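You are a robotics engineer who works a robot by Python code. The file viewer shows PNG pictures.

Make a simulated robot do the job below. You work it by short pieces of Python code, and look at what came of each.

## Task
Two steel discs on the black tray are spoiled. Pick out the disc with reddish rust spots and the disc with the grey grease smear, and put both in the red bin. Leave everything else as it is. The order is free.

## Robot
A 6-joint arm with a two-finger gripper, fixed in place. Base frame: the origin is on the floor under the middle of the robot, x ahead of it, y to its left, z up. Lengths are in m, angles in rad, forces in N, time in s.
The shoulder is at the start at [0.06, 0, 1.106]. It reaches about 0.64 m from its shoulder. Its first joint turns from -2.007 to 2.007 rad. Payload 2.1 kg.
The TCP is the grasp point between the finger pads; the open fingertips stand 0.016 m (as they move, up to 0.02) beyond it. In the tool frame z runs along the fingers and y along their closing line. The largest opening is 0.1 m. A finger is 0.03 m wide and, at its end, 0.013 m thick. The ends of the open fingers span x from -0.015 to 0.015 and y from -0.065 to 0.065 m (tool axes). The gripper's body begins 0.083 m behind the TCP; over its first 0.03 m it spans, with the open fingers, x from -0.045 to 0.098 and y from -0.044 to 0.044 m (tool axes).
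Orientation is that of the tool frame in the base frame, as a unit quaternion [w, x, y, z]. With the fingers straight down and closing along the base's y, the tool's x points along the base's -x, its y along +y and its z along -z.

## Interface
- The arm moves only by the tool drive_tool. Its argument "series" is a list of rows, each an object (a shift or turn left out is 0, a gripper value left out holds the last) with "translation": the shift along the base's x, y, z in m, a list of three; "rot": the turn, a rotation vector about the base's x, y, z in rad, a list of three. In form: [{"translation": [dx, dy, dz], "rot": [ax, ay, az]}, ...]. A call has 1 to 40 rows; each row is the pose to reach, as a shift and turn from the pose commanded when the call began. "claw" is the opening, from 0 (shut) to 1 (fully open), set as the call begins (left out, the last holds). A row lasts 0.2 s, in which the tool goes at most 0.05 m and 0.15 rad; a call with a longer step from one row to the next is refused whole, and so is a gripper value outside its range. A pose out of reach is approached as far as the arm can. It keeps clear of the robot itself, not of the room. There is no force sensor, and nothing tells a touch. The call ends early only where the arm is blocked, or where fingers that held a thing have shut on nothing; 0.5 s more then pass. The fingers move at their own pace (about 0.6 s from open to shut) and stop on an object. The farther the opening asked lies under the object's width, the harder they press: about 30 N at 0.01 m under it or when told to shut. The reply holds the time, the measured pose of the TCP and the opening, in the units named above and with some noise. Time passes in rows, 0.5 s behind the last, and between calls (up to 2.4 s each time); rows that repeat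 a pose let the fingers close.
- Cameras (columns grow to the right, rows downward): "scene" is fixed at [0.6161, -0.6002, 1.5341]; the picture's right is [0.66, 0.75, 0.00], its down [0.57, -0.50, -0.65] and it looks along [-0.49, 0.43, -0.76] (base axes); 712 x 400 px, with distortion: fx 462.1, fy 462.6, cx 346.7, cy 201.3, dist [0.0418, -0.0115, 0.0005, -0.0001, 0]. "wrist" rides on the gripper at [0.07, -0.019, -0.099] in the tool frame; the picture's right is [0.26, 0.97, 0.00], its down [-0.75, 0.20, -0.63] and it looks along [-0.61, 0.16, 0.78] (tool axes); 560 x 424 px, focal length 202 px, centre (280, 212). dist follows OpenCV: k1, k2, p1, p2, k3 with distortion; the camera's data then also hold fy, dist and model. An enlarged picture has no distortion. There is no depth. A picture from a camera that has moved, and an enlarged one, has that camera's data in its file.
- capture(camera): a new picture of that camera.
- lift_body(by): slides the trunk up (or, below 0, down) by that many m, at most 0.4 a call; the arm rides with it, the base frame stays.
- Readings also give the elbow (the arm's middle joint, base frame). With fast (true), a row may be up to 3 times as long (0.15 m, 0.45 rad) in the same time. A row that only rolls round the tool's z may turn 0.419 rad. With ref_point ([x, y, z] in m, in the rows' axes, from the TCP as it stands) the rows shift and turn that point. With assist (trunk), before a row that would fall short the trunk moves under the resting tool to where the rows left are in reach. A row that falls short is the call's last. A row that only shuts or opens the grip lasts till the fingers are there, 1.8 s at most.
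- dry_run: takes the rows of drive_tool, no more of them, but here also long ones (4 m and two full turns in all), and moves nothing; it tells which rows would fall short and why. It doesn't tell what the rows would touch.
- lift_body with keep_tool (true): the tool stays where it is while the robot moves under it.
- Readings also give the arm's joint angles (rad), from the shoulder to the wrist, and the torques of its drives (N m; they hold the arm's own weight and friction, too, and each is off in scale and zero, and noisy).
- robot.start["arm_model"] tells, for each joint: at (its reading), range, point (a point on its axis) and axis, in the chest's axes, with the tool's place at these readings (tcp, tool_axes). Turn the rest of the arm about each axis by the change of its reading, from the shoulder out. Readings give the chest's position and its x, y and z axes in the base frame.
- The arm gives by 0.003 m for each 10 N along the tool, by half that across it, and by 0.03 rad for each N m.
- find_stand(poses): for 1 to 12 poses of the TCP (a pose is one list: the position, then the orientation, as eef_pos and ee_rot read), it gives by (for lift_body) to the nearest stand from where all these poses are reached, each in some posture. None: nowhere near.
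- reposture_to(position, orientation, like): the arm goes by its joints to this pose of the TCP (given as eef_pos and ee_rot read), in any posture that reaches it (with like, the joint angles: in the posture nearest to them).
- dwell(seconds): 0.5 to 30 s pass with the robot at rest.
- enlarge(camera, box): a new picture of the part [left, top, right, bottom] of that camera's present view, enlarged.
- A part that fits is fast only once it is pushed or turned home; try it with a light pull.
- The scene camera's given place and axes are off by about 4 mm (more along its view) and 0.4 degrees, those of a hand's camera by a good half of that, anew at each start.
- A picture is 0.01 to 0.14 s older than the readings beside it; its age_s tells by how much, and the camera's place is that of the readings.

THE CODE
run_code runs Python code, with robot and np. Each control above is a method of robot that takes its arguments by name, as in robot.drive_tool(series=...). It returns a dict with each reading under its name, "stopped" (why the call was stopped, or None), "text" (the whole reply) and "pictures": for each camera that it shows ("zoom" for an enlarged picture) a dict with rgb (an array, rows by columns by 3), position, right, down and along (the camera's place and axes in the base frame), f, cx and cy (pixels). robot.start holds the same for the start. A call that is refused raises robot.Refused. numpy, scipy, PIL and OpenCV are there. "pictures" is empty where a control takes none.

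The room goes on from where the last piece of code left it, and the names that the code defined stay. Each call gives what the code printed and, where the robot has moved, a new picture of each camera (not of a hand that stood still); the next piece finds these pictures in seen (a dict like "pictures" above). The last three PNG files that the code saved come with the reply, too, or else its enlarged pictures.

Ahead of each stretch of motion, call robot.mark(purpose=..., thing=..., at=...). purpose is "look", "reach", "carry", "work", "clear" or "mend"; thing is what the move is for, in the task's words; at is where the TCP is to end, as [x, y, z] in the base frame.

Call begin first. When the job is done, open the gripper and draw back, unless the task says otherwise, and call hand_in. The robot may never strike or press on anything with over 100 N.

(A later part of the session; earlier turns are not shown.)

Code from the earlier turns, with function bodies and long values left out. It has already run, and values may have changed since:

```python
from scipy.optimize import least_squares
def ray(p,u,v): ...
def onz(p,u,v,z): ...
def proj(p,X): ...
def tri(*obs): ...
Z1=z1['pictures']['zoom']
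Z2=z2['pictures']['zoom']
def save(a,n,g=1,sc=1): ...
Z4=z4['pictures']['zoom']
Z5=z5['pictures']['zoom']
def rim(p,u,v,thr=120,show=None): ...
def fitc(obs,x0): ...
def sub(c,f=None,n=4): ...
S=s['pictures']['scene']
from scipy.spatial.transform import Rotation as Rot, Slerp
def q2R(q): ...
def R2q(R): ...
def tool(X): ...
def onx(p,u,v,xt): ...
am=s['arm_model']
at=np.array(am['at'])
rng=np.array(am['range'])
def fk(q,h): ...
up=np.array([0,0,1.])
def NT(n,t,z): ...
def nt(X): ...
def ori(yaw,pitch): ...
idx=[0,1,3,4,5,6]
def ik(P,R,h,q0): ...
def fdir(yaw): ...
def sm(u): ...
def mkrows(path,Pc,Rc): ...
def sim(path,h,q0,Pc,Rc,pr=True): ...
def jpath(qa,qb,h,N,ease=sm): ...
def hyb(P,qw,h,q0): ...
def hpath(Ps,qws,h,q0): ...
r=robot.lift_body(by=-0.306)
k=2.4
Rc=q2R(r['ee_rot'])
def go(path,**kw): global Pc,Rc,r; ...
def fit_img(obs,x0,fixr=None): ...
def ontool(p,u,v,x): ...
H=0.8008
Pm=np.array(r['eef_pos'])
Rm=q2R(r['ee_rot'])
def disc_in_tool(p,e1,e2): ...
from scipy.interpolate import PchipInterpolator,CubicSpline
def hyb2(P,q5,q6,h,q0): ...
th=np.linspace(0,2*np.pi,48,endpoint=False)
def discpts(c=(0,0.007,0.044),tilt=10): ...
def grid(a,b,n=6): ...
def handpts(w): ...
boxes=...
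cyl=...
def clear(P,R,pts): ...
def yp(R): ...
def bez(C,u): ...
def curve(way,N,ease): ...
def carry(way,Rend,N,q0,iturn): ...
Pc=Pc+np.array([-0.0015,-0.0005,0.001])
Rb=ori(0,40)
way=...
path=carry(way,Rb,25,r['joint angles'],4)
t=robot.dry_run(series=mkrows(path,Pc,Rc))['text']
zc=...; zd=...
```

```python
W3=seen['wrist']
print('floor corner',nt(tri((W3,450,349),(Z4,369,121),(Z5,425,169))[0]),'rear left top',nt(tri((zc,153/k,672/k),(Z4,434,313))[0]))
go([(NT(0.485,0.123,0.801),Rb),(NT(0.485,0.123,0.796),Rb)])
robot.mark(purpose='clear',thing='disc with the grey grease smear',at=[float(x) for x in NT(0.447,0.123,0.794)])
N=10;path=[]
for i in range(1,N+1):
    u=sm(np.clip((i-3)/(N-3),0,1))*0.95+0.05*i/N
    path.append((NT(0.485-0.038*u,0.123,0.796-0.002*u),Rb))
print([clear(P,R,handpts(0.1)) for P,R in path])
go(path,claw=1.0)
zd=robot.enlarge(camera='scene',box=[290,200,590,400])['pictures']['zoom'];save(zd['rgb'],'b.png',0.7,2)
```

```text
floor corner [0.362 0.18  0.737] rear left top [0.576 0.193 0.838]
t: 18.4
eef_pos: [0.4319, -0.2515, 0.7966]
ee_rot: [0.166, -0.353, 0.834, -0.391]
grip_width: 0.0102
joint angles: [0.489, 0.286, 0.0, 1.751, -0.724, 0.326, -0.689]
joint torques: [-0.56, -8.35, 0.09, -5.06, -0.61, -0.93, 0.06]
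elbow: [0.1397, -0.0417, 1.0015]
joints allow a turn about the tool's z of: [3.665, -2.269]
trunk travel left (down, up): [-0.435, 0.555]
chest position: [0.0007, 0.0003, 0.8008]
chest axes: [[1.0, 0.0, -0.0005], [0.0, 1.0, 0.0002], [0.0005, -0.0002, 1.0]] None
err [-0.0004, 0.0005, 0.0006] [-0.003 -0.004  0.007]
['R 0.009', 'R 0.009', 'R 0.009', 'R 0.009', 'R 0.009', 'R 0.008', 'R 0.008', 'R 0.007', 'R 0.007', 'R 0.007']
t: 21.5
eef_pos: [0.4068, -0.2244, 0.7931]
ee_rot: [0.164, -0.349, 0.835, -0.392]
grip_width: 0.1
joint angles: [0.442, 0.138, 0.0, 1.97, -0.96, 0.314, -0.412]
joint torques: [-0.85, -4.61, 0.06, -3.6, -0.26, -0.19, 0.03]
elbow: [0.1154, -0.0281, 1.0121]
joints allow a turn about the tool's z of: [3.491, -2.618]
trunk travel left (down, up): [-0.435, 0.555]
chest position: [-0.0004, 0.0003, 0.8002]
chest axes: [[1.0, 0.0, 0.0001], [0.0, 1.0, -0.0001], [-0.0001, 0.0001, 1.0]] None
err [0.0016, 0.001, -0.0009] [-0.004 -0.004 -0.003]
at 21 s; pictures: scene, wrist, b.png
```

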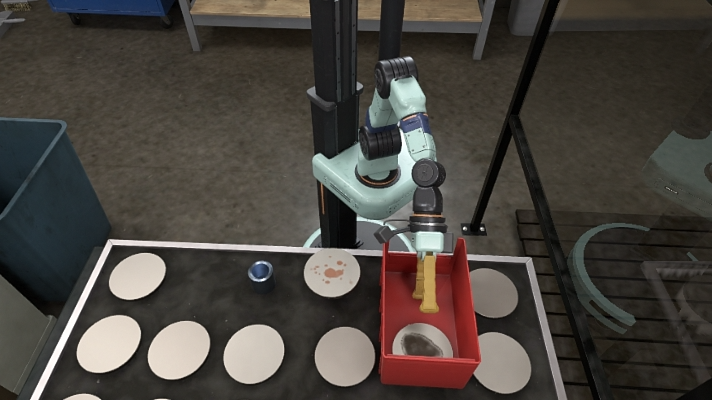

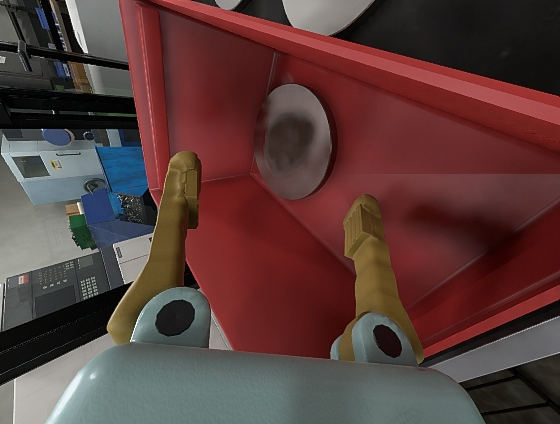

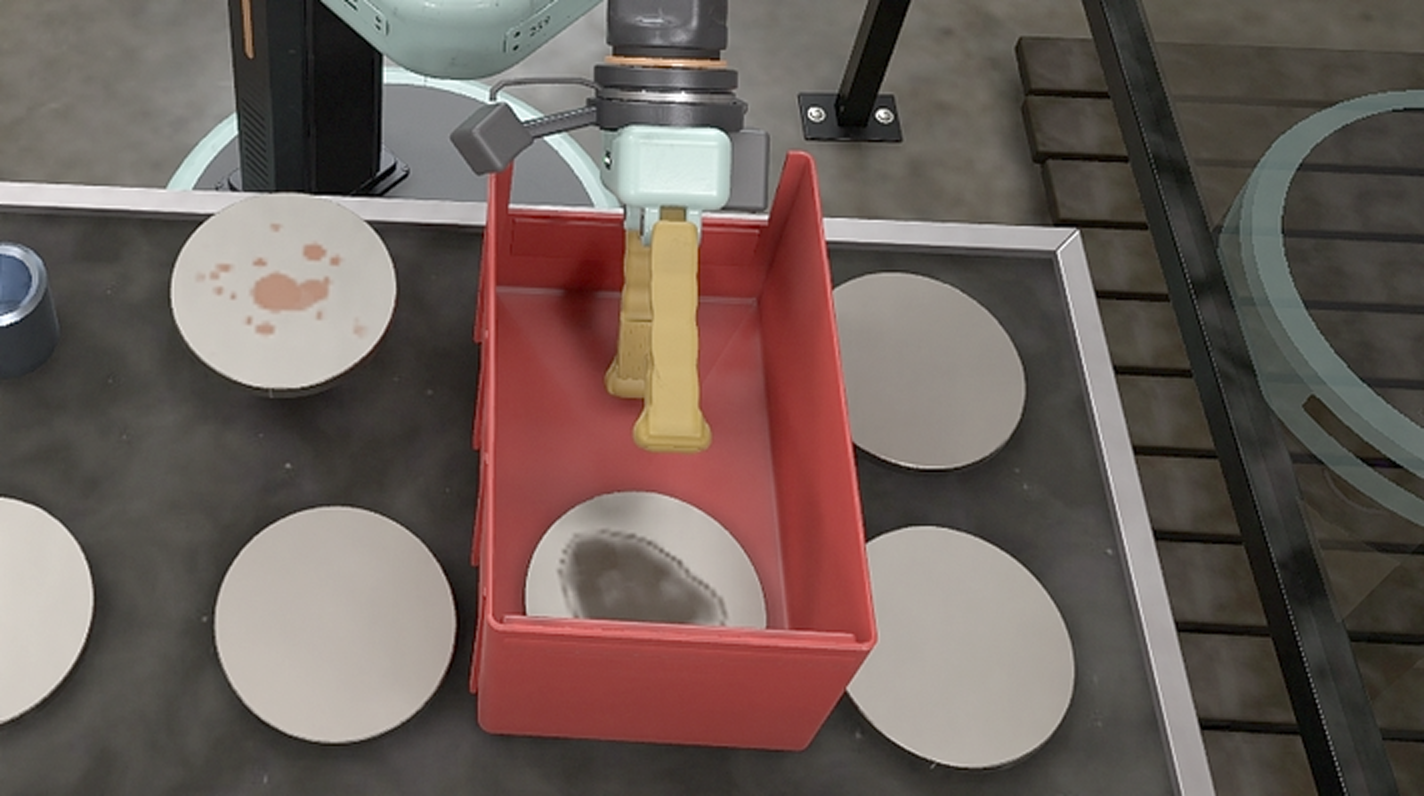

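```python
AX=[np.array(a)/max(np.linalg.norm(a),1e-9) for a in am['axis']];PT=np.array(am['point']);TA=np.array(am['tool_axes']).T
def fkv(Q,h):
    n=len(Q);R=np.tile(np.eye(3),(n,1,1));t=np.zeros((n,3))
    for j,i in enumerate(idx):
        a=AX[i];K=np.array([[0,-a[2],a[1]],[a[2],0,-a[0]],[-a[1],a[0],0]]);d=(Q[:,j]-at[i])[:,None,None]
        Ri=np.eye(3)+np.sin(d)*K+(1-np.cos(d))*(K@K)
        t=t+np.einsum('nij,nj->ni',R,PT[i]-Ri@PT[i]);R=R@Ri
    return R@np.array(am['tcp'])+t+[0,0,h],R@TA
def opt(Ps,qa,qb,wroll=0.5,mg=0.07):
    N=len(Ps);Ps=np.array(Ps);qa=qa[idx];qb=qb[idx];lo,hi=rng[idx,0]+mg,rng[idx,1]-mg
    def full(v): return np.vstack([qa,qa,v.reshape(-1,6),qb,qb])
    def res(v):
        Q=full(v);p,R=fkv(Q,H)
        return np.r_[60*(p[2:-2]-Ps[:-1]).ravel(),2*np.diff(Q,2,axis=0).ravel(),4*np.diff(R,2,axis=0).ravel(),1.0*np.diff(R,axis=0).ravel(),wroll*R[:,2,0],8*np.maximum(0,lo-Q).ravel(),8*np.maximum(0,Q-hi).ravel()]
    v0=np.array([qa+(qb-qa)*sm(i/N) for i in range(1,N)]).ravel()
    Q=full(least_squares(res,v0,max_nfev=200).x);p,R=fkv(Q,H)
    return [(p[i],Rot.from_matrix(R[i])) for i in range(2,N+2)]
RU=np.array([0.2475,-0.3065,0.7675]);yawR=21
Pg=RU-0.043*fdir(yawR)+up*0.0027;Rg=ori(yawR,12)
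Pc=Pc+np.array([0.0005,0.0007,0])
qa=ik(Pc,Rc,H,r['joint angles'])[0];qb=ik(Pg,Rg,H,[1.79,0.35,0,2.3,-1.45,-1.3,-1.1])[0];print(qb)
way=[nt(Pc),(0.438,0.119,0.85),(0.42,0.07,0.897),(0.385,-0.015,0.885),(0.338,-0.063,0.83),nt(RU-0.076*fdir(yawR)+up*0.021),nt(RU-0.064*fdir(yawR)+up*0.006),nt(Pg)]
Q,us,d=curve(way,26,lambda u:0.15*u+0.85*sm(1-(1-u)**1.25))
path=opt([NT(*X) for X in Q],qa,qb)
sim(path,H,r['joint angles'],Pc,Rc)
def inner(w): return np.array([[x,sg*w/2,z] for x in(-.015,0,.015) for sg in(1,-1) for z in np.linspace(-.026,.02,10)])
for i,(P,R) in enumerate(path):
    w=0.1 if i<4 else 0.04
    print(yp(R),'| hand',clear(P,R,np.vstack([handpts(w),inner(w)])))
print(robot.dry_run(series=mkrows(path,Pc,Rc))['text'])
```

```text
[ 1.809  0.377  0.     2.393 -1.488 -1.313 -1.191]
[0.446 0.124 0.799] [ 0.447  0.124  1.98  -0.971  0.296 -0.416] marg 0.44 dq 0.02 step 0.005 0.023 
[0.445 0.124 0.808] [ 0.459  0.089  2.007 -1.021  0.26  -0.386] marg 0.40 dq 0.05 step 0.009 0.041 
[0.444 0.123 0.821] [ 0.477  0.043  2.04  -1.086  0.211 -0.348] marg 0.36 dq 0.07 step 0.013 0.053 
[0.441 0.121 0.835] [ 0.505 -0.009  2.074 -1.162  0.151 -0.304] marg 0.31 dq 0.08 step 0.015 0.061 
[0.438 0.119 0.851] [ 0.544 -0.063  2.106 -1.243  0.079 -0.259] marg 0.25 dq 0.08 step 0.016 0.064 
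[0.434 0.11  0.868] [ 0.609 -0.124  2.138 -1.324 -0.013 -0.222] marg 0.19 dq 0.09 step 0.020 0.064 
[0.428 0.095 0.885] [ 0.712 -0.185  2.166 -1.4   -0.129 -0.197] marg 0.13 dq 0.12 step 0.024 0.059 
[0.422 0.075 0.896] [ 0.839 -0.228  2.191 -1.461 -0.264 -0.189] marg 0.09 dq 0.13 step 0.023 0.040 
[0.415 0.055 0.897] [ 0.974 -0.246  2.214 -1.507 -0.404 -0.201] marg 0.07 dq 0.14 step 0.021 0.019 
[0.407 0.033 0.894] [ 1.12  -0.248  2.229 -1.548 -0.544 -0.225] marg 0.07 dq 0.15 step 0.024 0.009 
[0.398 0.01  0.891] [ 1.263 -0.241  2.238 -1.586 -0.673 -0.257] marg 0.07 dq 0.14 step 0.025 0.006 
[ 0.388 -0.01   0.886] [ 1.387 -0.226  2.245 -1.616 -0.783 -0.296] marg 0.09 dq 0.12 step 0.023 0.007 
[ 0.377 -0.026  0.879] [ 1.494 -0.211  2.26  -1.639 -0.874 -0.344] marg 0.10 dq 0.11 step 0.020 0.008 
[ 0.365 -0.04   0.867] [ 1.593 -0.188  2.289 -1.657 -0.953 -0.412] marg 0.13 dq 0.10 step 0.022 0.013 
[ 0.353 -0.051  0.852] [ 1.68  -0.156  2.323 -1.67  -1.015 -0.493] marg 0.16 dq 0.09 step 0.022 0.014 
[ 0.343 -0.06   0.837] [ 1.751 -0.119  2.357 -1.679 -1.06  -0.578] marg 0.19 dq 0.08 step 0.020 0.011 
[ 0.334 -0.065  0.823] [ 1.806 -0.079  2.388 -1.682 -1.094 -0.663] marg 0.15 dq 0.08 step 0.017 0.008 
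[ 0.326 -0.07   0.809] [ 1.854 -0.031  2.418 -1.683 -1.122 -0.754] marg 0.10 dq 0.09 step 0.017 0.007 
[ 0.322 -0.072  0.796] [ 1.887  0.026  2.441 -1.673 -1.144 -0.844] marg 0.07 dq 0.09 step 0.014 0.010 
[ 0.322 -0.072  0.785] [ 1.894  0.091  2.453 -1.647 -1.161 -0.93 ] marg 0.06 dq 0.09 step 0.011 0.020 
[ 0.328 -0.07   0.776] [ 1.877  0.162  2.452 -1.605 -1.178 -1.008] marg 0.08 dq 0.08 step 0.010 0.031 
[ 0.334 -0.067  0.773] [ 1.857  0.223  2.442 -1.567 -1.206 -1.067] marg 0.10 dq 0.06 step 0.008 0.038 
[ 0.34  -0.065  0.771] [ 1.841  0.275  2.428 -1.537 -1.24  -1.113] marg 0.11 dq 0.05 step 0.006 0.040 
[ 0.345 -0.063  0.771] [ 1.828  0.321  2.414 -1.515 -1.272 -1.15 ] marg 0.13 dq 0.05 step 0.005 0.037 
[ 0.349 -0.062  0.77 ] [ 1.817  0.356  2.401 -1.498 -1.298 -1.177] marg 0.14 dq 0.04 step 0.004 0.029 
[ 0.351 -0.061  0.77 ] [ 1.809  0.377  2.393 -1.488 -1.313 -1.191] marg 0.15 dq 0.02 step 0.003 0.017 
yaw 1 pitch 39 roll -0 | hand R 0.010
yaw 2 pitch 37 roll -0 | hand R 0.017
yaw 4 pitch 34 roll -1 | hand R 0.019
yaw 6 pitch 31 roll -1 | hand R 0.015
yaw 8 pitch 28 roll -1 | hand R 0.014
yaw 10 pitch 25 roll -2 | hand R 0.023
yaw 12 pitch 22 roll -1 | hand R 0.022
yaw 12 pitch 20 roll -1 | hand R 0.017
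yaw 13 pitch 19 roll -1 | hand R 0.018
yaw 14 pitch 19 roll -1 | hand R 0.016
yaw 13 pitch 19 roll -0 | hand R 0.024
yaw 13 pitch 20 roll -0 | hand R 0.042
yaw 13 pitch 20 roll 0 | hand R 0.058
yaw 13 pitch 21 roll 0 | hand rust 0.056
yaw 13 pitch 21 roll 0 | hand rust 0.041
yaw 14 pitch 22 roll 1 | hand rust 0.026
yaw 14 pitch 22 roll 1 | hand rust 0.013
yaw 14 pitch 23 roll 1 | hand rust 0.012
yaw 15 pitch 22 roll 1 | hand rust 0.010
yaw 16 pitch 22 roll 0 | hand rust 0.010
yaw 17 pitch 20 roll 0 | hand rim 0.012
yaw 18 pitch 18 roll 0 | hand rim 0.009
yaw 19 pitch 16 roll 0 | hand rim 0.009
yaw 20 pitch 14 roll -0 | hand rim 0.008
yaw 21 pitch 13 roll -0 | hand postR 0.007
yaw 21 pitch 12 roll -0 | hand postR 0.004
every row is in reach
at 21 s; pictures: scene, wrist
```

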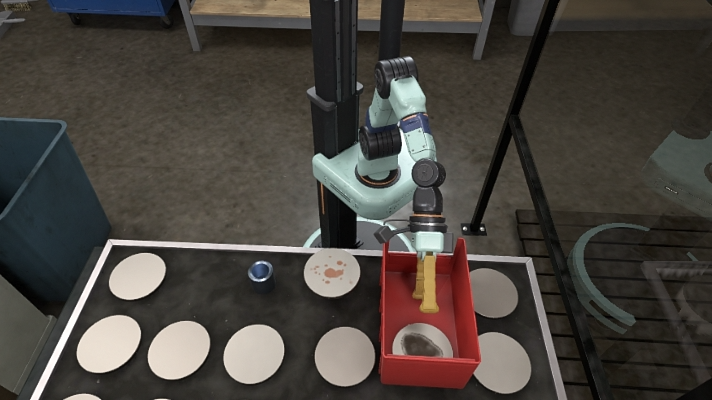

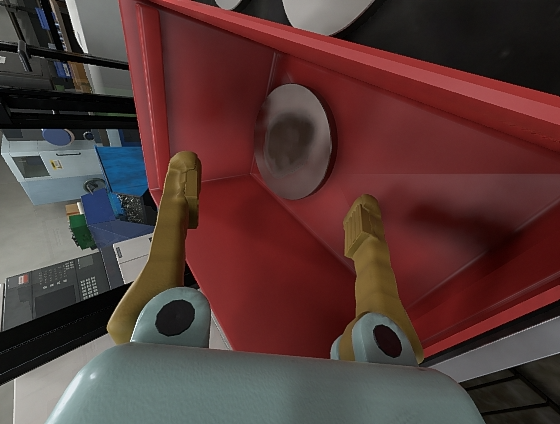

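```python
way=[nt(Pc),(0.442,0.123,0.852),(0.427,0.075,0.905),(0.388,-0.015,0.893),(0.334,-0.063,0.833),nt(RU-0.078*fdir(yawR)+up*0.021),nt(RU-0.065*fdir(yawR)+up*0.006),nt(Pg)]
Q,us,d=curve(way,27,lambda u:0.15*u+0.85*sm(1-(1-u)**1.25))
path=opt([NT(*X) for X in Q],qa,qb)
sim(path,H,r['joint angles'],Pc,Rc)
cl=[clear(P,R,np.vstack([handpts(0.1 if i<4 else 0.04),inner(0.04)])) for i,(P,R) in enumerate(path)];print(cl)
t=robot.dry_run(series=mkrows(path,Pc,Rc))['text'];print(t)
if 'every row' in t and min(float(c.split()[1]) for c in cl[:-5])>=0.009:
    robot.mark(purpose='reach',thing='disc with reddish rust spots',at=[float(x) for x in Pg])
    go(path,claw=0.4)
    zc=robot.enlarge(camera='wrist',box=[145,70,425,282])['pictures']['zoom'];save(zc['rgb'],'a.png',0.55,2.4)
```

```text
[0.447 0.124 0.799] [ 0.446  0.126  1.977 -0.969  0.3   -0.416] marg 0.44 dq 0.01 step 0.005 0.021 
[0.446 0.124 0.808] [ 0.455  0.096  1.997 -1.015  0.271 -0.388] marg 0.41 dq 0.05 step 0.009 0.038 
[0.445 0.124 0.821] [ 0.468  0.056  2.022 -1.076  0.231 -0.35 ] marg 0.37 dq 0.06 step 0.013 0.050 
[0.444 0.124 0.835] [ 0.486  0.01   2.047 -1.147  0.183 -0.307] marg 0.32 dq 0.07 step 0.015 0.058 
[0.442 0.123 0.851] [ 0.512 -0.038  2.071 -1.223  0.127 -0.26 ] marg 0.28 dq 0.08 step 0.016 0.062 
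[0.439 0.117 0.87 ] [ 0.56  -0.094  2.095 -1.299  0.053 -0.22 ] marg 0.22 dq 0.08 step 0.019 0.064 
[0.435 0.103 0.889] [ 0.647 -0.156  2.121 -1.371 -0.046 -0.193] marg 0.16 dq 0.10 step 0.024 0.063 
[0.43  0.084 0.902] [ 0.761 -0.205  2.146 -1.433 -0.167 -0.179] marg 0.11 dq 0.12 step 0.024 0.046 
[0.423 0.065 0.905] [ 0.887 -0.233  2.173 -1.482 -0.299 -0.18 ] marg 0.08 dq 0.13 step 0.021 0.021 
[0.416 0.042 0.903] [ 1.029 -0.246  2.196 -1.527 -0.44  -0.194] marg 0.07 dq 0.14 step 0.024 0.010 
[0.406 0.018 0.9  ] [ 1.177 -0.248  2.211 -1.569 -0.577 -0.216] marg 0.07 dq 0.15 step 0.026 0.006 
[ 0.395 -0.003  0.896] [ 1.313 -0.243  2.222 -1.606 -0.699 -0.244] marg 0.07 dq 0.14 step 0.024 0.008 
[ 0.384 -0.02   0.891] [ 1.426 -0.237  2.236 -1.635 -0.799 -0.28 ] marg 0.08 dq 0.11 step 0.021 0.009 
[ 0.371 -0.034  0.881] [ 1.531 -0.228  2.266 -1.656 -0.886 -0.333] marg 0.09 dq 0.10 step 0.021 0.014 
[ 0.358 -0.045  0.867] [ 1.628 -0.212  2.306 -1.674 -0.96  -0.405] marg 0.10 dq 0.10 step 0.023 0.017 
[ 0.345 -0.055  0.851] [ 1.711 -0.185  2.347 -1.687 -1.016 -0.486] marg 0.13 dq 0.08 step 0.022 0.017 
[ 0.336 -0.062  0.836] [ 1.775 -0.15   2.382 -1.693 -1.055 -0.57 ] marg 0.16 dq 0.08 step 0.019 0.013 
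[ 0.328 -0.067  0.821] [ 1.824 -0.107  2.413 -1.693 -1.083 -0.657] marg 0.13 dq 0.09 step 0.017 0.010 
[ 0.322 -0.071  0.807] [ 1.865 -0.052  2.44  -1.687 -1.105 -0.75 ] marg 0.09 dq 0.09 step 0.017 0.009 
[ 0.319 -0.073  0.793] [ 1.889  0.009  2.459 -1.67  -1.123 -0.842] marg 0.07 dq 0.09 step 0.014 0.013 
[ 0.321 -0.072  0.783] [ 1.891  0.078  2.467 -1.639 -1.141 -0.929] marg 0.06 dq 0.09 step 0.011 0.024 
[ 0.328 -0.07   0.775] [ 1.871  0.151  2.462 -1.595 -1.163 -1.006] marg 0.08 dq 0.08 step 0.010 0.035 
[ 0.334 -0.067  0.772] [ 1.852  0.213  2.449 -1.559 -1.195 -1.064] marg 0.10 dq 0.06 step 0.008 0.042 
[ 0.34  -0.065  0.771] [ 1.838  0.269  2.433 -1.532 -1.233 -1.111] marg 0.12 dq 0.06 step 0.006 0.043 
[ 0.345 -0.063  0.771] [ 1.827  0.317  2.417 -1.512 -1.268 -1.149] marg 0.13 dq 0.05 step 0.005 0.039 
[ 0.349 -0.062  0.77 ] [ 1.817  0.355  2.403 -1.497 -1.297 -1.177] marg 0.14 dq 0.04 step 0.004 0.031 
[ 0.351 -0.061  0.77 ] [ 1.809  0.377  2.393 -1.488 -1.313 -1.191] marg 0.15 dq 0.02 step 0.003 0.019 
['R 0.011', 'R 0.017', 'R 0.021', 'R 0.019', 'R 0.019', 'R 0.026', 'R 0.032', 'R 0.027', 'R 0.026', 'R 0.024', 'R 0.025', 'R 0.038', 'R 0.053', 'R 0.065', 'rust 0.055', 'rust 0.040', 'rust 0.025', 'rust 0.014', 'rust 0.012', 'rust 0.012', 'rust 0.012', 'rim 0.011', 'rim 0.009', 'rim 0.009', 'rim 0.008', 'postR 0.007', 'postR 0.004']
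every row is in reach
t: 27.3
eef_pos: [0.2067, -0.2893, 0.7716]
ee_rot: [0.344, -0.43, 0.649, -0.525]
grip_width: 0.0399
joint angles: [1.812, 0.372, 0.0, 2.384, -1.497, -1.311, -1.18]
joint torques: [-0.48, -4.07, 0.32, -1.95, 0.45, -1.07, 0.02]
elbow: [0.0337, -0.1018, 0.9939]
joints allow a turn about the tool's z of: [4.189, -1.745]
trunk travel left (down, up): [-0.435, 0.555]
chest position: [-0.0003, 0.0002, 0.8002]
chest axes: [[1.0, 0.0, 0.0001], [0.0, 1.0, -0.0001], [-0.0001, 0.0001, 1.0]] None
err [-0.0014, 0.0001, 0.0014] [-0.003  0.006  0.005]
at 27 s; pictures: scene, wrist, a.png
```

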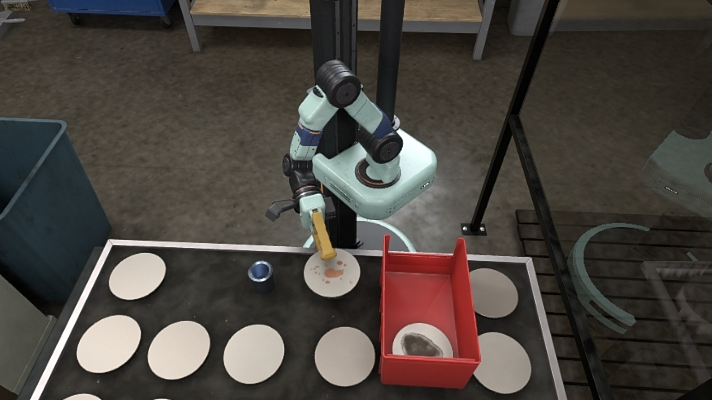

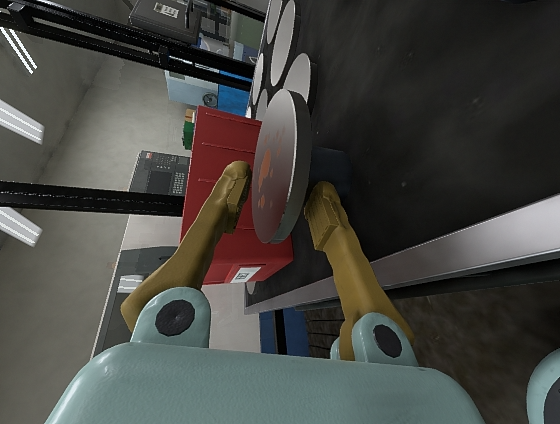

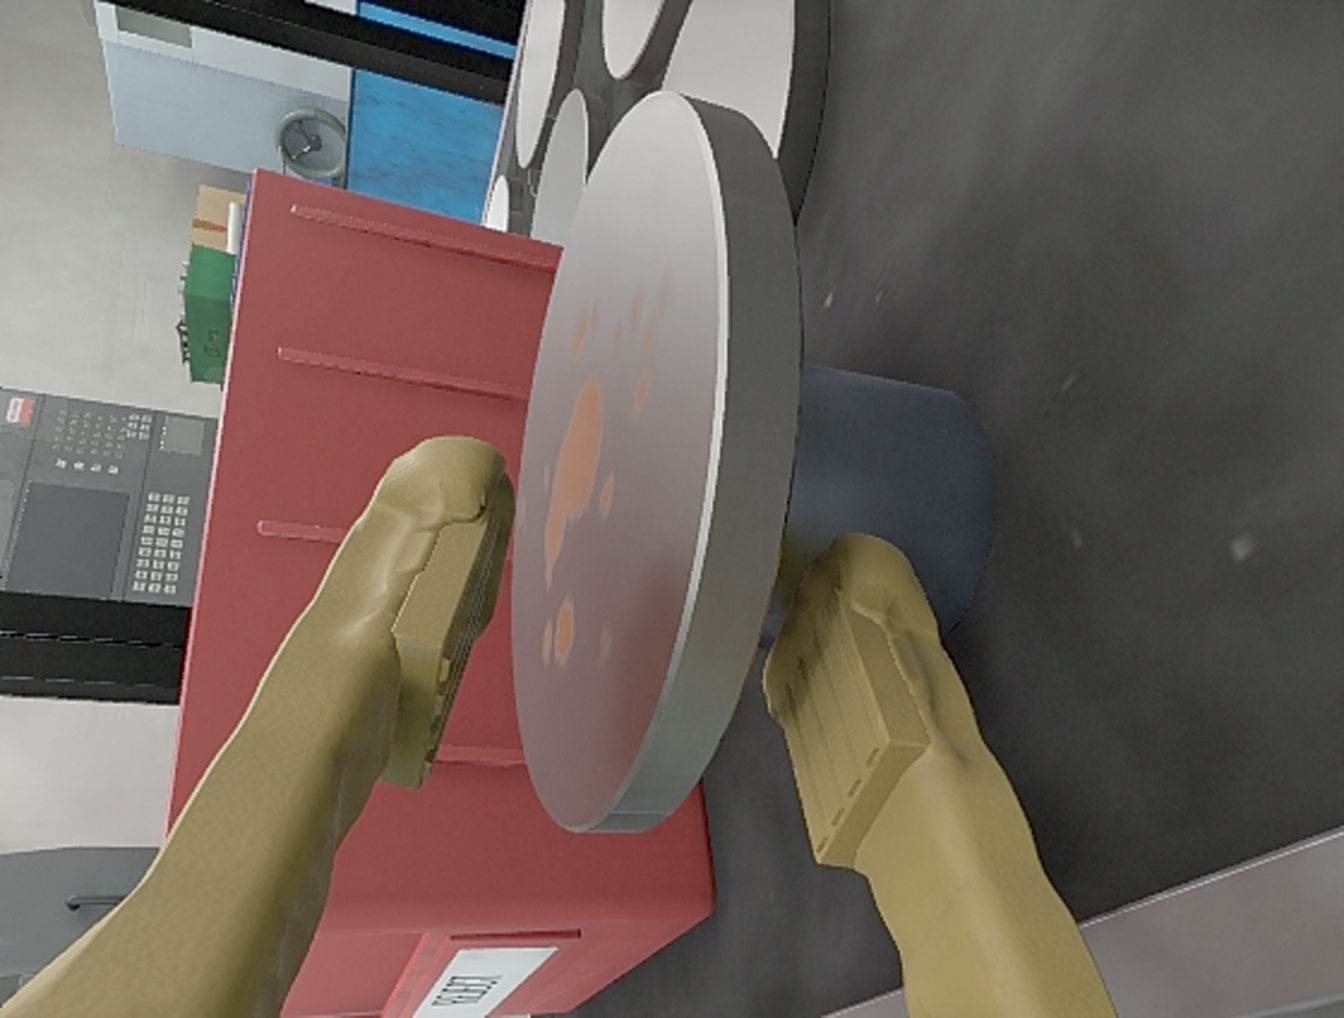

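```python
go([(Pc,Rc)],claw=0)
Pc=Pc+np.array([-0.0005,0,0.0005])
qa=ik(Pc,Rc,H,r['joint angles'])[0]
Pend=NT(0.495,0.123,0.805);Pin=NT(0.480,0.123,0.872)
qb=ik(Pend,Rb,H,[0.49,0.28,0,1.7,-0.6,0.38,-0.8])[0]
a=nt(Pc)
way=[a,a+(0.002,0.001,0.04),a+(0.022,0.012,0.095),(0.42,0.0,0.918),(0.456,0.075,0.936),(0.474,0.122,0.914),(0.480,0.123,0.86),nt(Pend)]
N=25
Q,us,d=curve(way,N,lambda u:0.2*u+0.8*sm(u))
def opt2(Ps,qa,qb,fix,mg=0.07):
    N=len(Ps);Ps=np.array(Ps);qa=qa[idx];qb=qb[idx];lo,hi=rng[idx,0]+mg,rng[idx,1]-mg
    I=np.array(list(fix))+2;RF=np.array([fix[i].as_matrix() for i in fix])
    def full(v): return np.vstack([qa,qa,v.reshape(-1,6),qb,qb])
    def res(v):
        Q=full(v);p,R=fkv(Q,H)
        return np.r_[100*(p[2:-2]-Ps[:-1]).ravel(),2*np.diff(Q,2,axis=0).ravel(),4*np.diff(R,2,axis=0).ravel(),np.diff(R,axis=0).ravel(),R[:,2,0],6*(R[I]-RF).ravel(),8*np.maximum(0,lo-Q).ravel(),8*np.maximum(0,Q-hi).ravel()]
    v0=np.array([qa+(qb-qa)*sm(i/N) for i in range(1,N)]).ravel()
    Q=full(least_squares(res,v0,max_nfev=300).x);p,R=fkv(Q,H)
    return [(p[i],Rot.from_matrix(R[i])) for i in range(2,N+2)]
fix={i:Rc for i,u in enumerate(us) if u<d[1]};fix.update({i:Rb for i,u in enumerate(us) if u>d[5]+0.03})
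path=opt2([NT(*X) for X in Q],qa,qb,fix)
del cyl['rust']
sim(path,H,r['joint angles'],Pc,Rc)
for P,R in path: print(yp(R),'| disc',clear(P,R,discpts()),'| hand',clear(P,R,handpts(0.01)))
print(robot.dry_run(series=mkrows(path,Pc,Rc))['text'])
```

```text
t: 28.3
eef_pos: [0.2066, -0.2895, 0.7713]
ee_rot: [0.344, -0.429, 0.65, -0.525]
grip_width: 0.0104
joint angles: [1.812, 0.374, 0.0, 2.384, -1.497, -1.311, -1.182]
joint torques: [-0.55, -4.57, 0.02, -1.77, 0.4, -0.98, 0.07]
elbow: [0.0312, -0.1062, 0.9908]
joints allow a turn about the tool's z of: [4.189, -1.745]
trunk travel left (down, up): [-0.435, 0.555]
chest position: [-0.0003, 0.0002, 0.8002]
chest axes: [[1.0, 0.0, 0.0], [0.0, 1.0, 0.0], [0.0, 0.0, 1.0]] None
err [-0.0015, -0.0001, 0.0011] [-0.001  0.006  0.003]
[ 0.351 -0.061  0.776] [ 1.811  0.352  2.388 -1.499 -1.313 -1.161] marg 0.14 dq 0.02 step 0.005 0.001 
[ 0.351 -0.061  0.784] [ 1.81   0.316  2.381 -1.511 -1.31  -1.115] marg 0.14 dq 0.05 step 0.008 0.001 
[ 0.352 -0.061  0.795] [ 1.807  0.268  2.372 -1.522 -1.305 -1.058] marg 0.15 dq 0.06 step 0.011 0.001 
[ 0.353 -0.06   0.809] [ 1.799  0.208  2.37  -1.522 -1.294 -0.994] marg 0.16 dq 0.06 step 0.013 0.011 
[ 0.355 -0.059  0.824] [ 1.78   0.131  2.38  -1.497 -1.265 -0.929] marg 0.18 dq 0.08 step 0.016 0.031 
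[ 0.361 -0.056  0.842] [ 1.735  0.043  2.392 -1.446 -1.21  -0.86 ] marg 0.17 dq 0.09 step 0.019 0.044 
[ 0.369 -0.051  0.859] [ 1.665 -0.046  2.4   -1.379 -1.123 -0.794] marg 0.17 dq 0.09 step 0.020 0.051 
[ 0.379 -0.045  0.875] [ 1.57  -0.128  2.402 -1.3   -1.003 -0.74 ] marg 0.16 dq 0.12 step 0.020 0.054 
[ 0.391 -0.034  0.891] [ 1.434 -0.197  2.385 -1.208 -0.84  -0.7  ] marg 0.12 dq 0.16 step 0.023 0.051 
[ 0.405 -0.019  0.906] [ 1.269 -0.242  2.342 -1.106 -0.64  -0.686] marg 0.07 dq 0.20 step 0.025 0.046 
[ 0.419 -0.003  0.917] [ 1.095 -0.255  2.274 -0.997 -0.422 -0.705] marg 0.06 dq 0.22 step 0.024 0.047 
[0.43  0.016 0.924] [ 0.927 -0.245  2.18  -0.881 -0.194 -0.751] marg 0.07 dq 0.23 step 0.023 0.055 
[0.44  0.038 0.931] [ 0.773 -0.204  2.048 -0.763  0.033 -0.816] marg 0.11 dq 0.23 step 0.025 0.064 
[0.45  0.061 0.935] [ 0.651 -0.135  1.886 -0.653  0.243 -0.889] marg 0.18 dq 0.21 step 0.025 0.074 
[0.459 0.083 0.935] [ 0.562 -0.045  1.711 -0.556  0.426 -0.958] marg 0.27 dq 0.18 step 0.024 0.081 
[0.468 0.108 0.927] [ 0.494  0.061  1.547 -0.48   0.572 -1.007] marg 0.37 dq 0.16 step 0.028 0.087 
[0.474 0.122 0.915] [ 0.467  0.145  1.435 -0.416  0.667 -1.054] marg 0.46 dq 0.11 step 0.019 0.075 
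[0.476 0.123 0.897] [ 0.475  0.191  1.409 -0.374  0.699 -1.087] marg 0.51 dq 0.05 step 0.018 0.059 
[0.478 0.123 0.876] [ 0.481  0.214  1.458 -0.377  0.655 -1.073] marg 0.53 dq 0.05 step 0.021 0.029 
[0.481 0.123 0.857] [ 0.485  0.229  1.524 -0.409  0.584 -1.032] marg 0.54 dq 0.07 step 0.019 0.007 
[0.484 0.123 0.841] [ 0.488  0.246  1.578 -0.455  0.515 -0.979] marg 0.56 dq 0.07 step 0.016 0.003 
[0.487 0.123 0.828] [ 0.491  0.269  1.614 -0.506  0.459 -0.924] marg 0.58 dq 0.06 step 0.014 0.003 
[0.491 0.123 0.818] [ 0.494  0.292  1.636 -0.552  0.418 -0.874] marg 0.61 dq 0.05 step 0.011 0.002 
[0.493 0.123 0.81 ] [ 0.496  0.311  1.647 -0.589  0.391 -0.835] marg 0.63 dq 0.04 step 0.008 0.001 
[0.495 0.123 0.805] [ 0.498  0.324  1.652 -0.611  0.376 -0.812] marg 0.64 dq 0.02 step 0.005 0.000 
yaw 21 pitch 12 roll -0 | disc postR 0.000 | hand postR 0.006
yaw 21 pitch 12 roll -0 | disc postR 0.000 | hand postR 0.006
yaw 21 pitch 12 roll -0 | disc postR 0.005 | hand postR 0.011
yaw 20 pitch 12 roll 0 | disc postR 0.015 | hand postR 0.023
yaw 19 pitch 12 roll 0 | disc postR 0.030 | hand postR 0.038
yaw 16 pitch 11 roll 0 | disc R 0.037 | hand postR 0.055
yaw 13 pitch 11 roll 1 | disc R 0.034 | hand postR 0.071
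yaw 10 pitch 10 roll 1 | disc R 0.033 | hand R 0.076
yaw 7 pitch 10 roll 1 | disc R 0.034 | hand R 0.070
yaw 5 pitch 10 roll 1 | disc R 0.039 | hand R 0.056
yaw 2 pitch 11 roll 1 | disc R 0.043 | hand R 0.053
yaw 0 pitch 14 roll 1 | disc R 0.044 | hand R 0.056
yaw -1 pitch 17 roll 1 | disc R 0.043 | hand R 0.065
yaw -2 pitch 21 roll 1 | disc R 0.041 | hand R 0.070
yaw -2 pitch 26 roll 1 | disc R 0.037 | hand R 0.070
yaw -1 pitch 31 roll 0 | disc B 0.029 | hand R 0.071
yaw -0 pitch 35 roll -0 | disc B 0.017 | hand R 0.069
yaw -0 pitch 38 roll 0 | disc B 0.016 | hand R 0.059
yaw -0 pitch 40 roll 0 | disc R 0.012 | hand R 0.052
yaw -0 pitch 40 roll 0 | disc L 0.012 | hand L 0.043
yaw 0 pitch 40 roll 0 | disc L 0.012 | hand L 0.030
yaw 0 pitch 40 roll -0 | disc L 0.012 | hand L 0.023
yaw 0 pitch 40 roll -0 | disc L 0.012 | hand L 0.021
yaw 0 pitch 40 roll -0 | disc B2 0.010 | hand L 0.021
yaw 0 pitch 40 roll -0 | disc floor 0.008 | hand R 0.018
every row is in reach
at 28 s; pictures: scene, wrist
```

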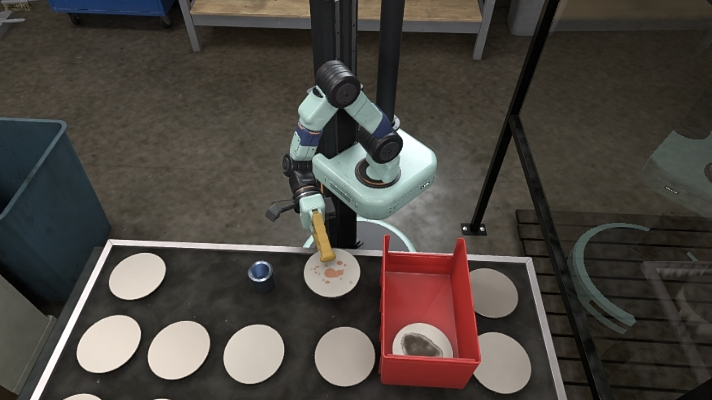

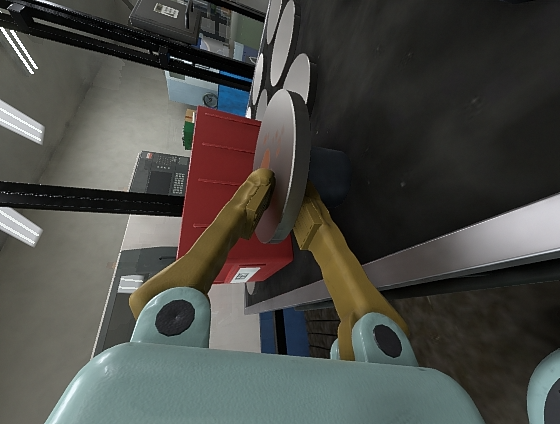

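```python
robot.mark(purpose='carry',thing='disc with reddish rust spots',at=[float(x) for x in Pend])
go(path)
zd=robot.enlarge(camera='scene',box=[290,200,590,400])['pictures']['zoom'];save(zd['rgb'],'b.png',0.7,2)
```

```text
t: 33.7
eef_pos: [0.4396, -0.2591, 0.8055]
ee_rot: [0.161, -0.351, 0.837, -0.388]
grip_width: 0.0104
joint angles: [0.497, 0.326, 0.0, 1.639, -0.593, 0.389, -0.831]
joint torques: [-1.12, -8.31, 0.13, -5.95, -0.6, -1.43, 0.08]
elbow: [0.1447, -0.0472, 0.9993]
joints allow a turn about the tool's z of: [3.84, -2.094]
trunk travel left (down, up): [-0.435, 0.555]
chest position: [0.001, -0.0006, 0.8012]
chest axes: [[1.0, 0.0, -0.0009], [0.0, 1.0, 0.0005], [0.0009, -0.0005, 1.0]] None
err [0.0002, -0.0001, 0.0005] [ 0.002  0.006 -0.002]
at 34 s; pictures: scene, wrist, b.png
```

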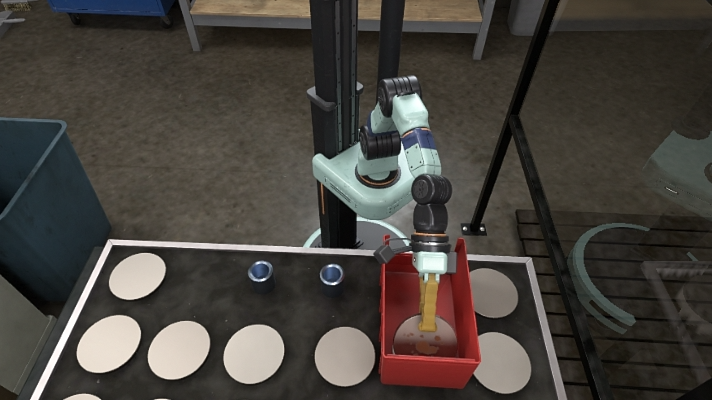

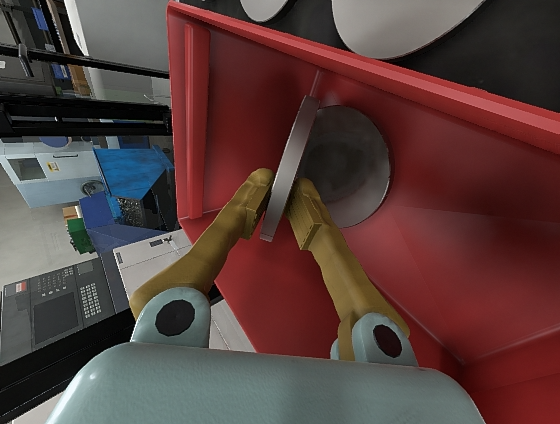

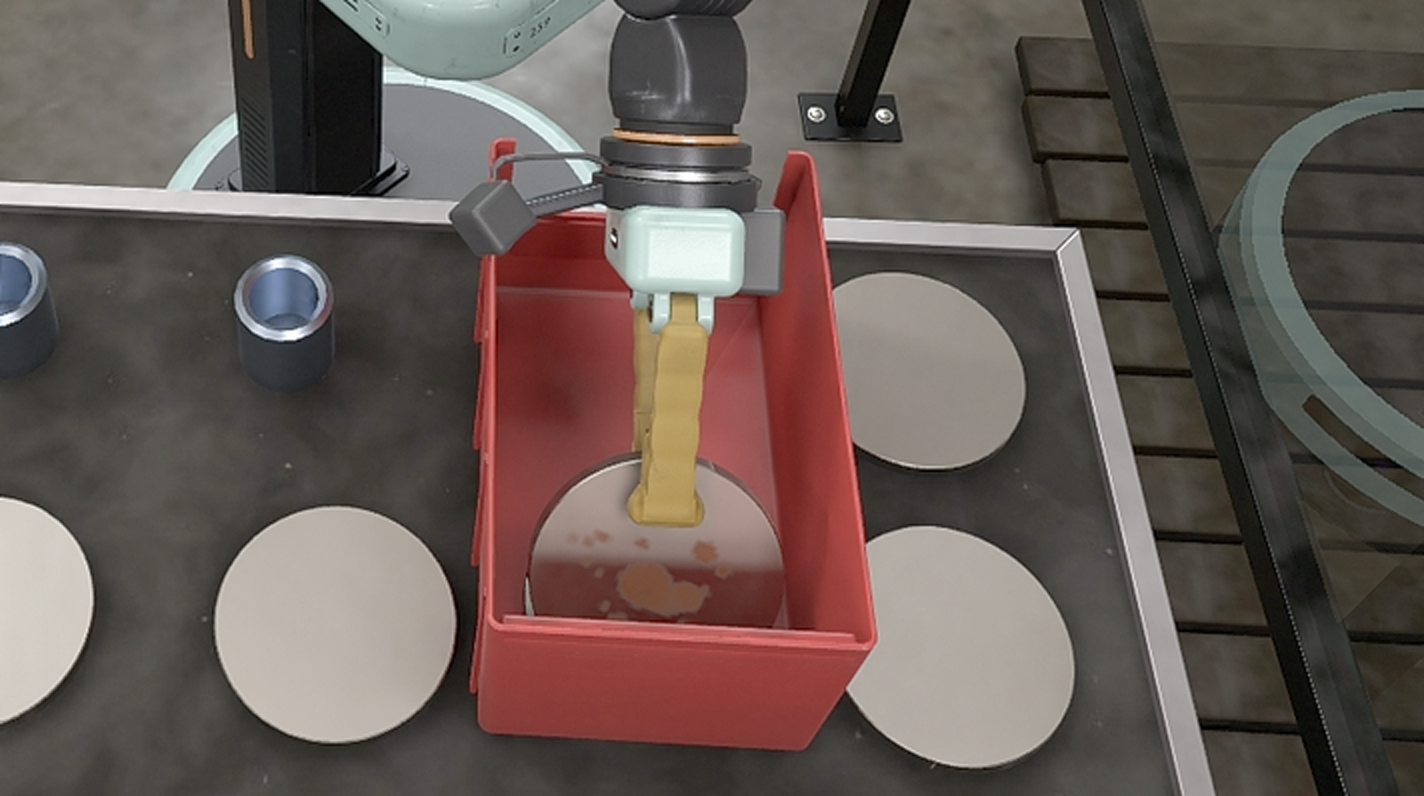

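```python
Q=[(0.495,0.803),(0.4945,0.802),(0.494,0.8015),(0.492,0.801),(0.487,0.7995),(0.479,0.798),(0.470,0.798),(0.461,0.799),(0.453,0.804),(0.447,0.817),(0.442,0.839),(0.437,0.867),(0.432,0.897),(0.427,0.925),(0.423,0.947),(0.421,0.961),(0.42,0.966)]
path=[(NT(n,0.123,z),Rb) for n,z in Q]
print([clear(P,R,handpts(0.1)) for P,R in path])
t=robot.dry_run(series=mkrows(path,Pc,Rc))['text'];print(t)
if 'every row' in t:
    robot.mark(purpose='clear',thing='disc with reddish rust spots',at=[float(x) for x in path[-1][0]])
    go(path,claw=1.0)
    zd=robot.enlarge(camera='scene',box=[290,200,590,400])['pictures']['zoom'];save(zd['rgb'],'b.png',0.7,2)
    zc=robot.enlarge(camera='wrist',box=[290,60,540,250])['pictures']['zoom'];save(zc['rgb'],'a.png',0.6,2)
    now=robot.capture(camera='scene')['pictures']['scene']['rgb']
    save(((now.astype(int)+S['rgb'])//2).astype(np.uint8),'c.png',0.8,2)
```

```text
['B 0.011', 'B 0.012', 'B 0.012', 'R 0.014', 'R 0.012', 'R 0.011', 'R 0.011', 'R 0.012', 'R 0.017', 'L 0.021', 'L 0.028', 'L 0.051', 'L 0.051', 'L 0.056', 'L 0.068', 'L 0.078', 'L 0.082']
every row is in reach
t: 37.4
eef_pos: [0.3837, -0.2054, 0.9661]
ee_rot: [0.165, -0.349, 0.836, -0.389]
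grip_width: 0.1
joint angles: [0.408, 0.044, 0.0, 1.216, -0.319, 1.063, -1.166]
joint torques: [-0.77, -3.62, 0.09, -2.98, -0.46, -0.83, 0.1]
elbow: [0.0933, -0.0152, 1.0176]
joints allow a turn about the tool's z of: [4.189, -1.745]
trunk travel left (down, up): [-0.435, 0.555]
chest position: [-0.0005, -0.0005, 0.8005]
chest axes: [[1.0, 0.0, 0.0001], [0.0, 1.0, -0.0001], [-0.0001, 0.0001, 1.0]] None
err [-0.0022, 0.0011, 0.0001] [ 0.003 -0.003 -0.002]
at 37 s; pictures: scene, wrist, b.png, a.png, c.png
```

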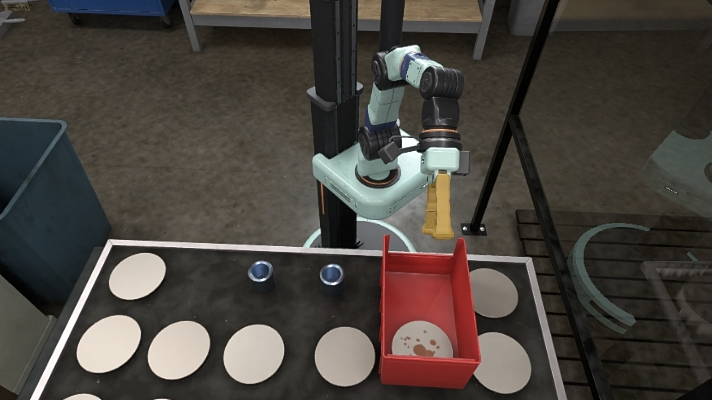

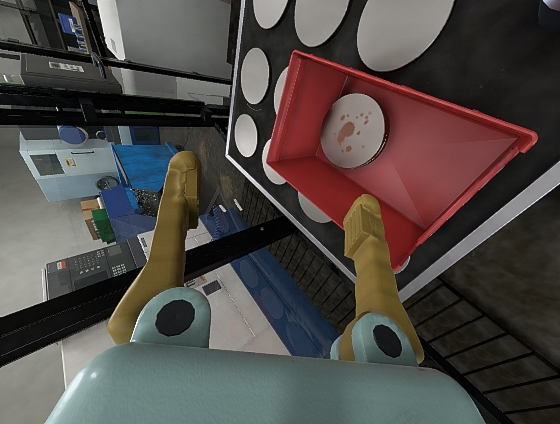

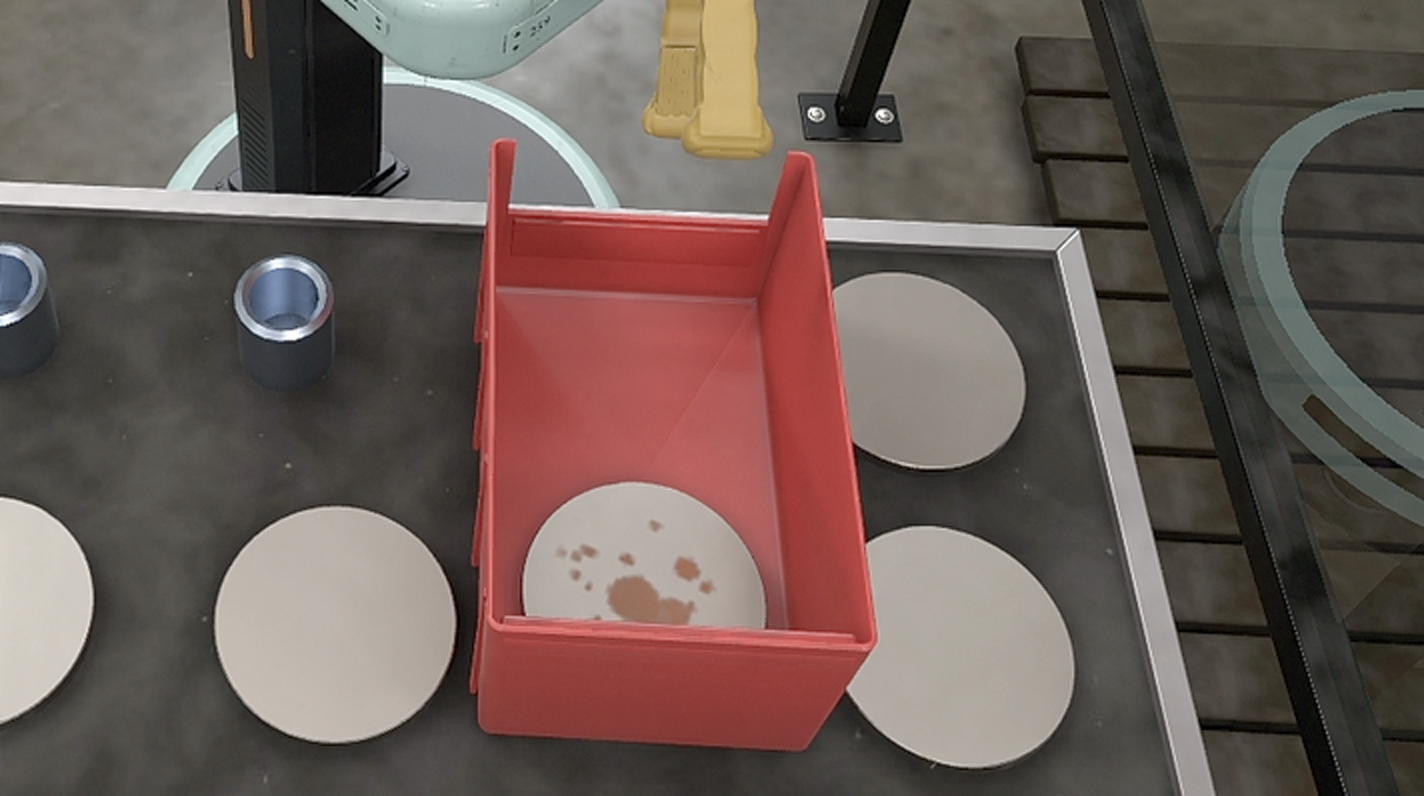

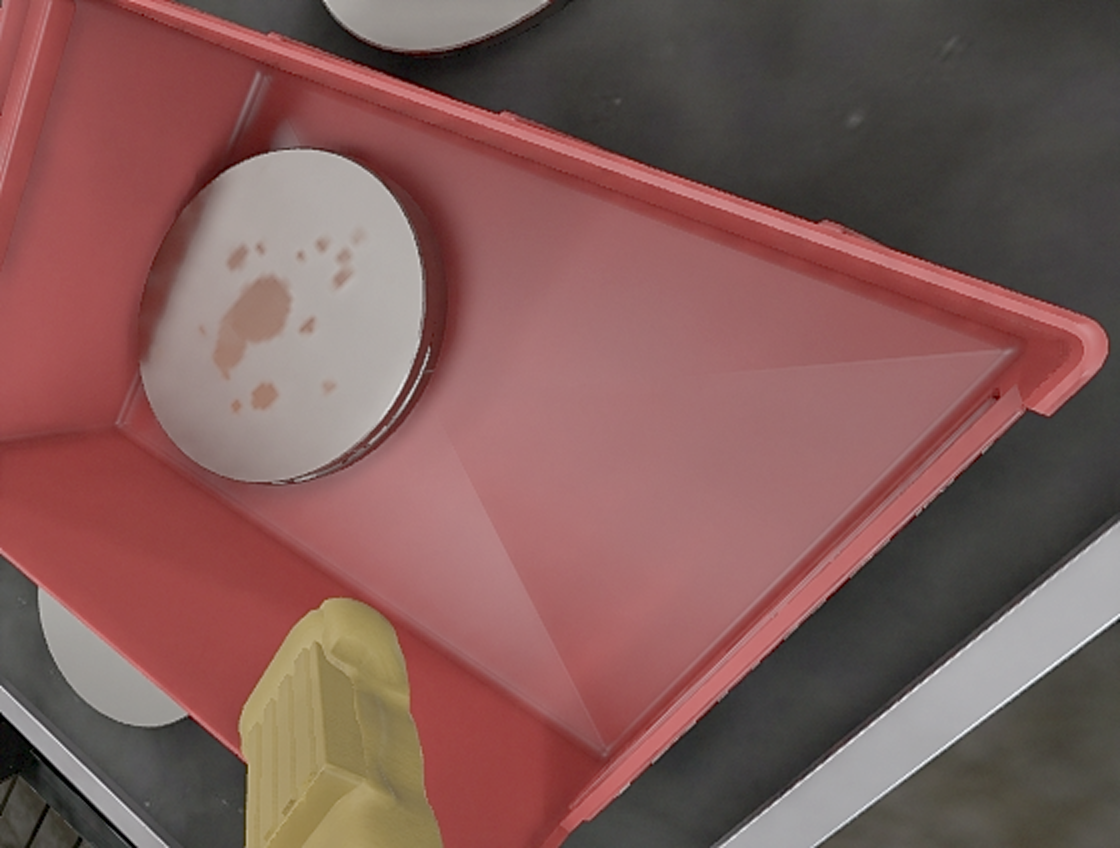

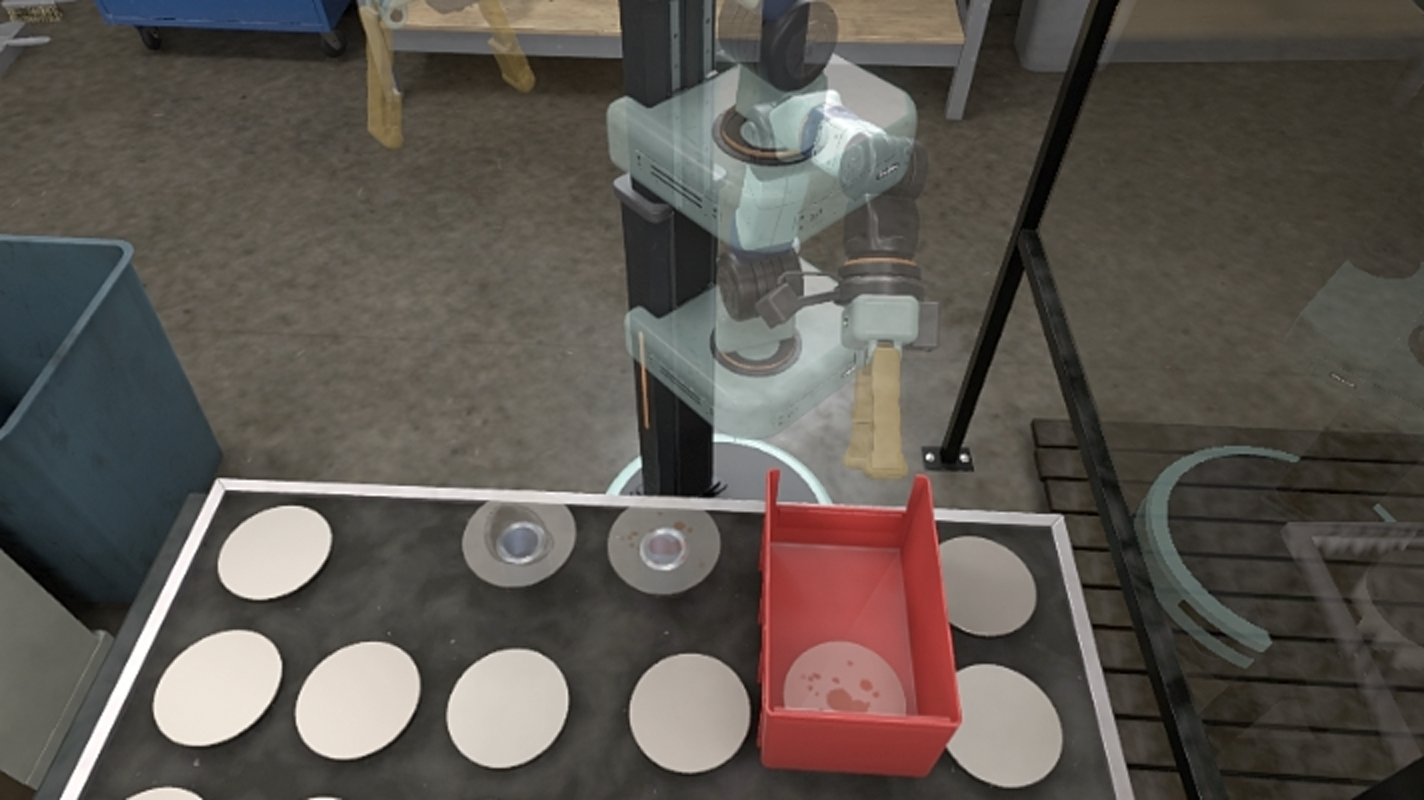

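Request:
hand_in()

```text
Handed in.
```

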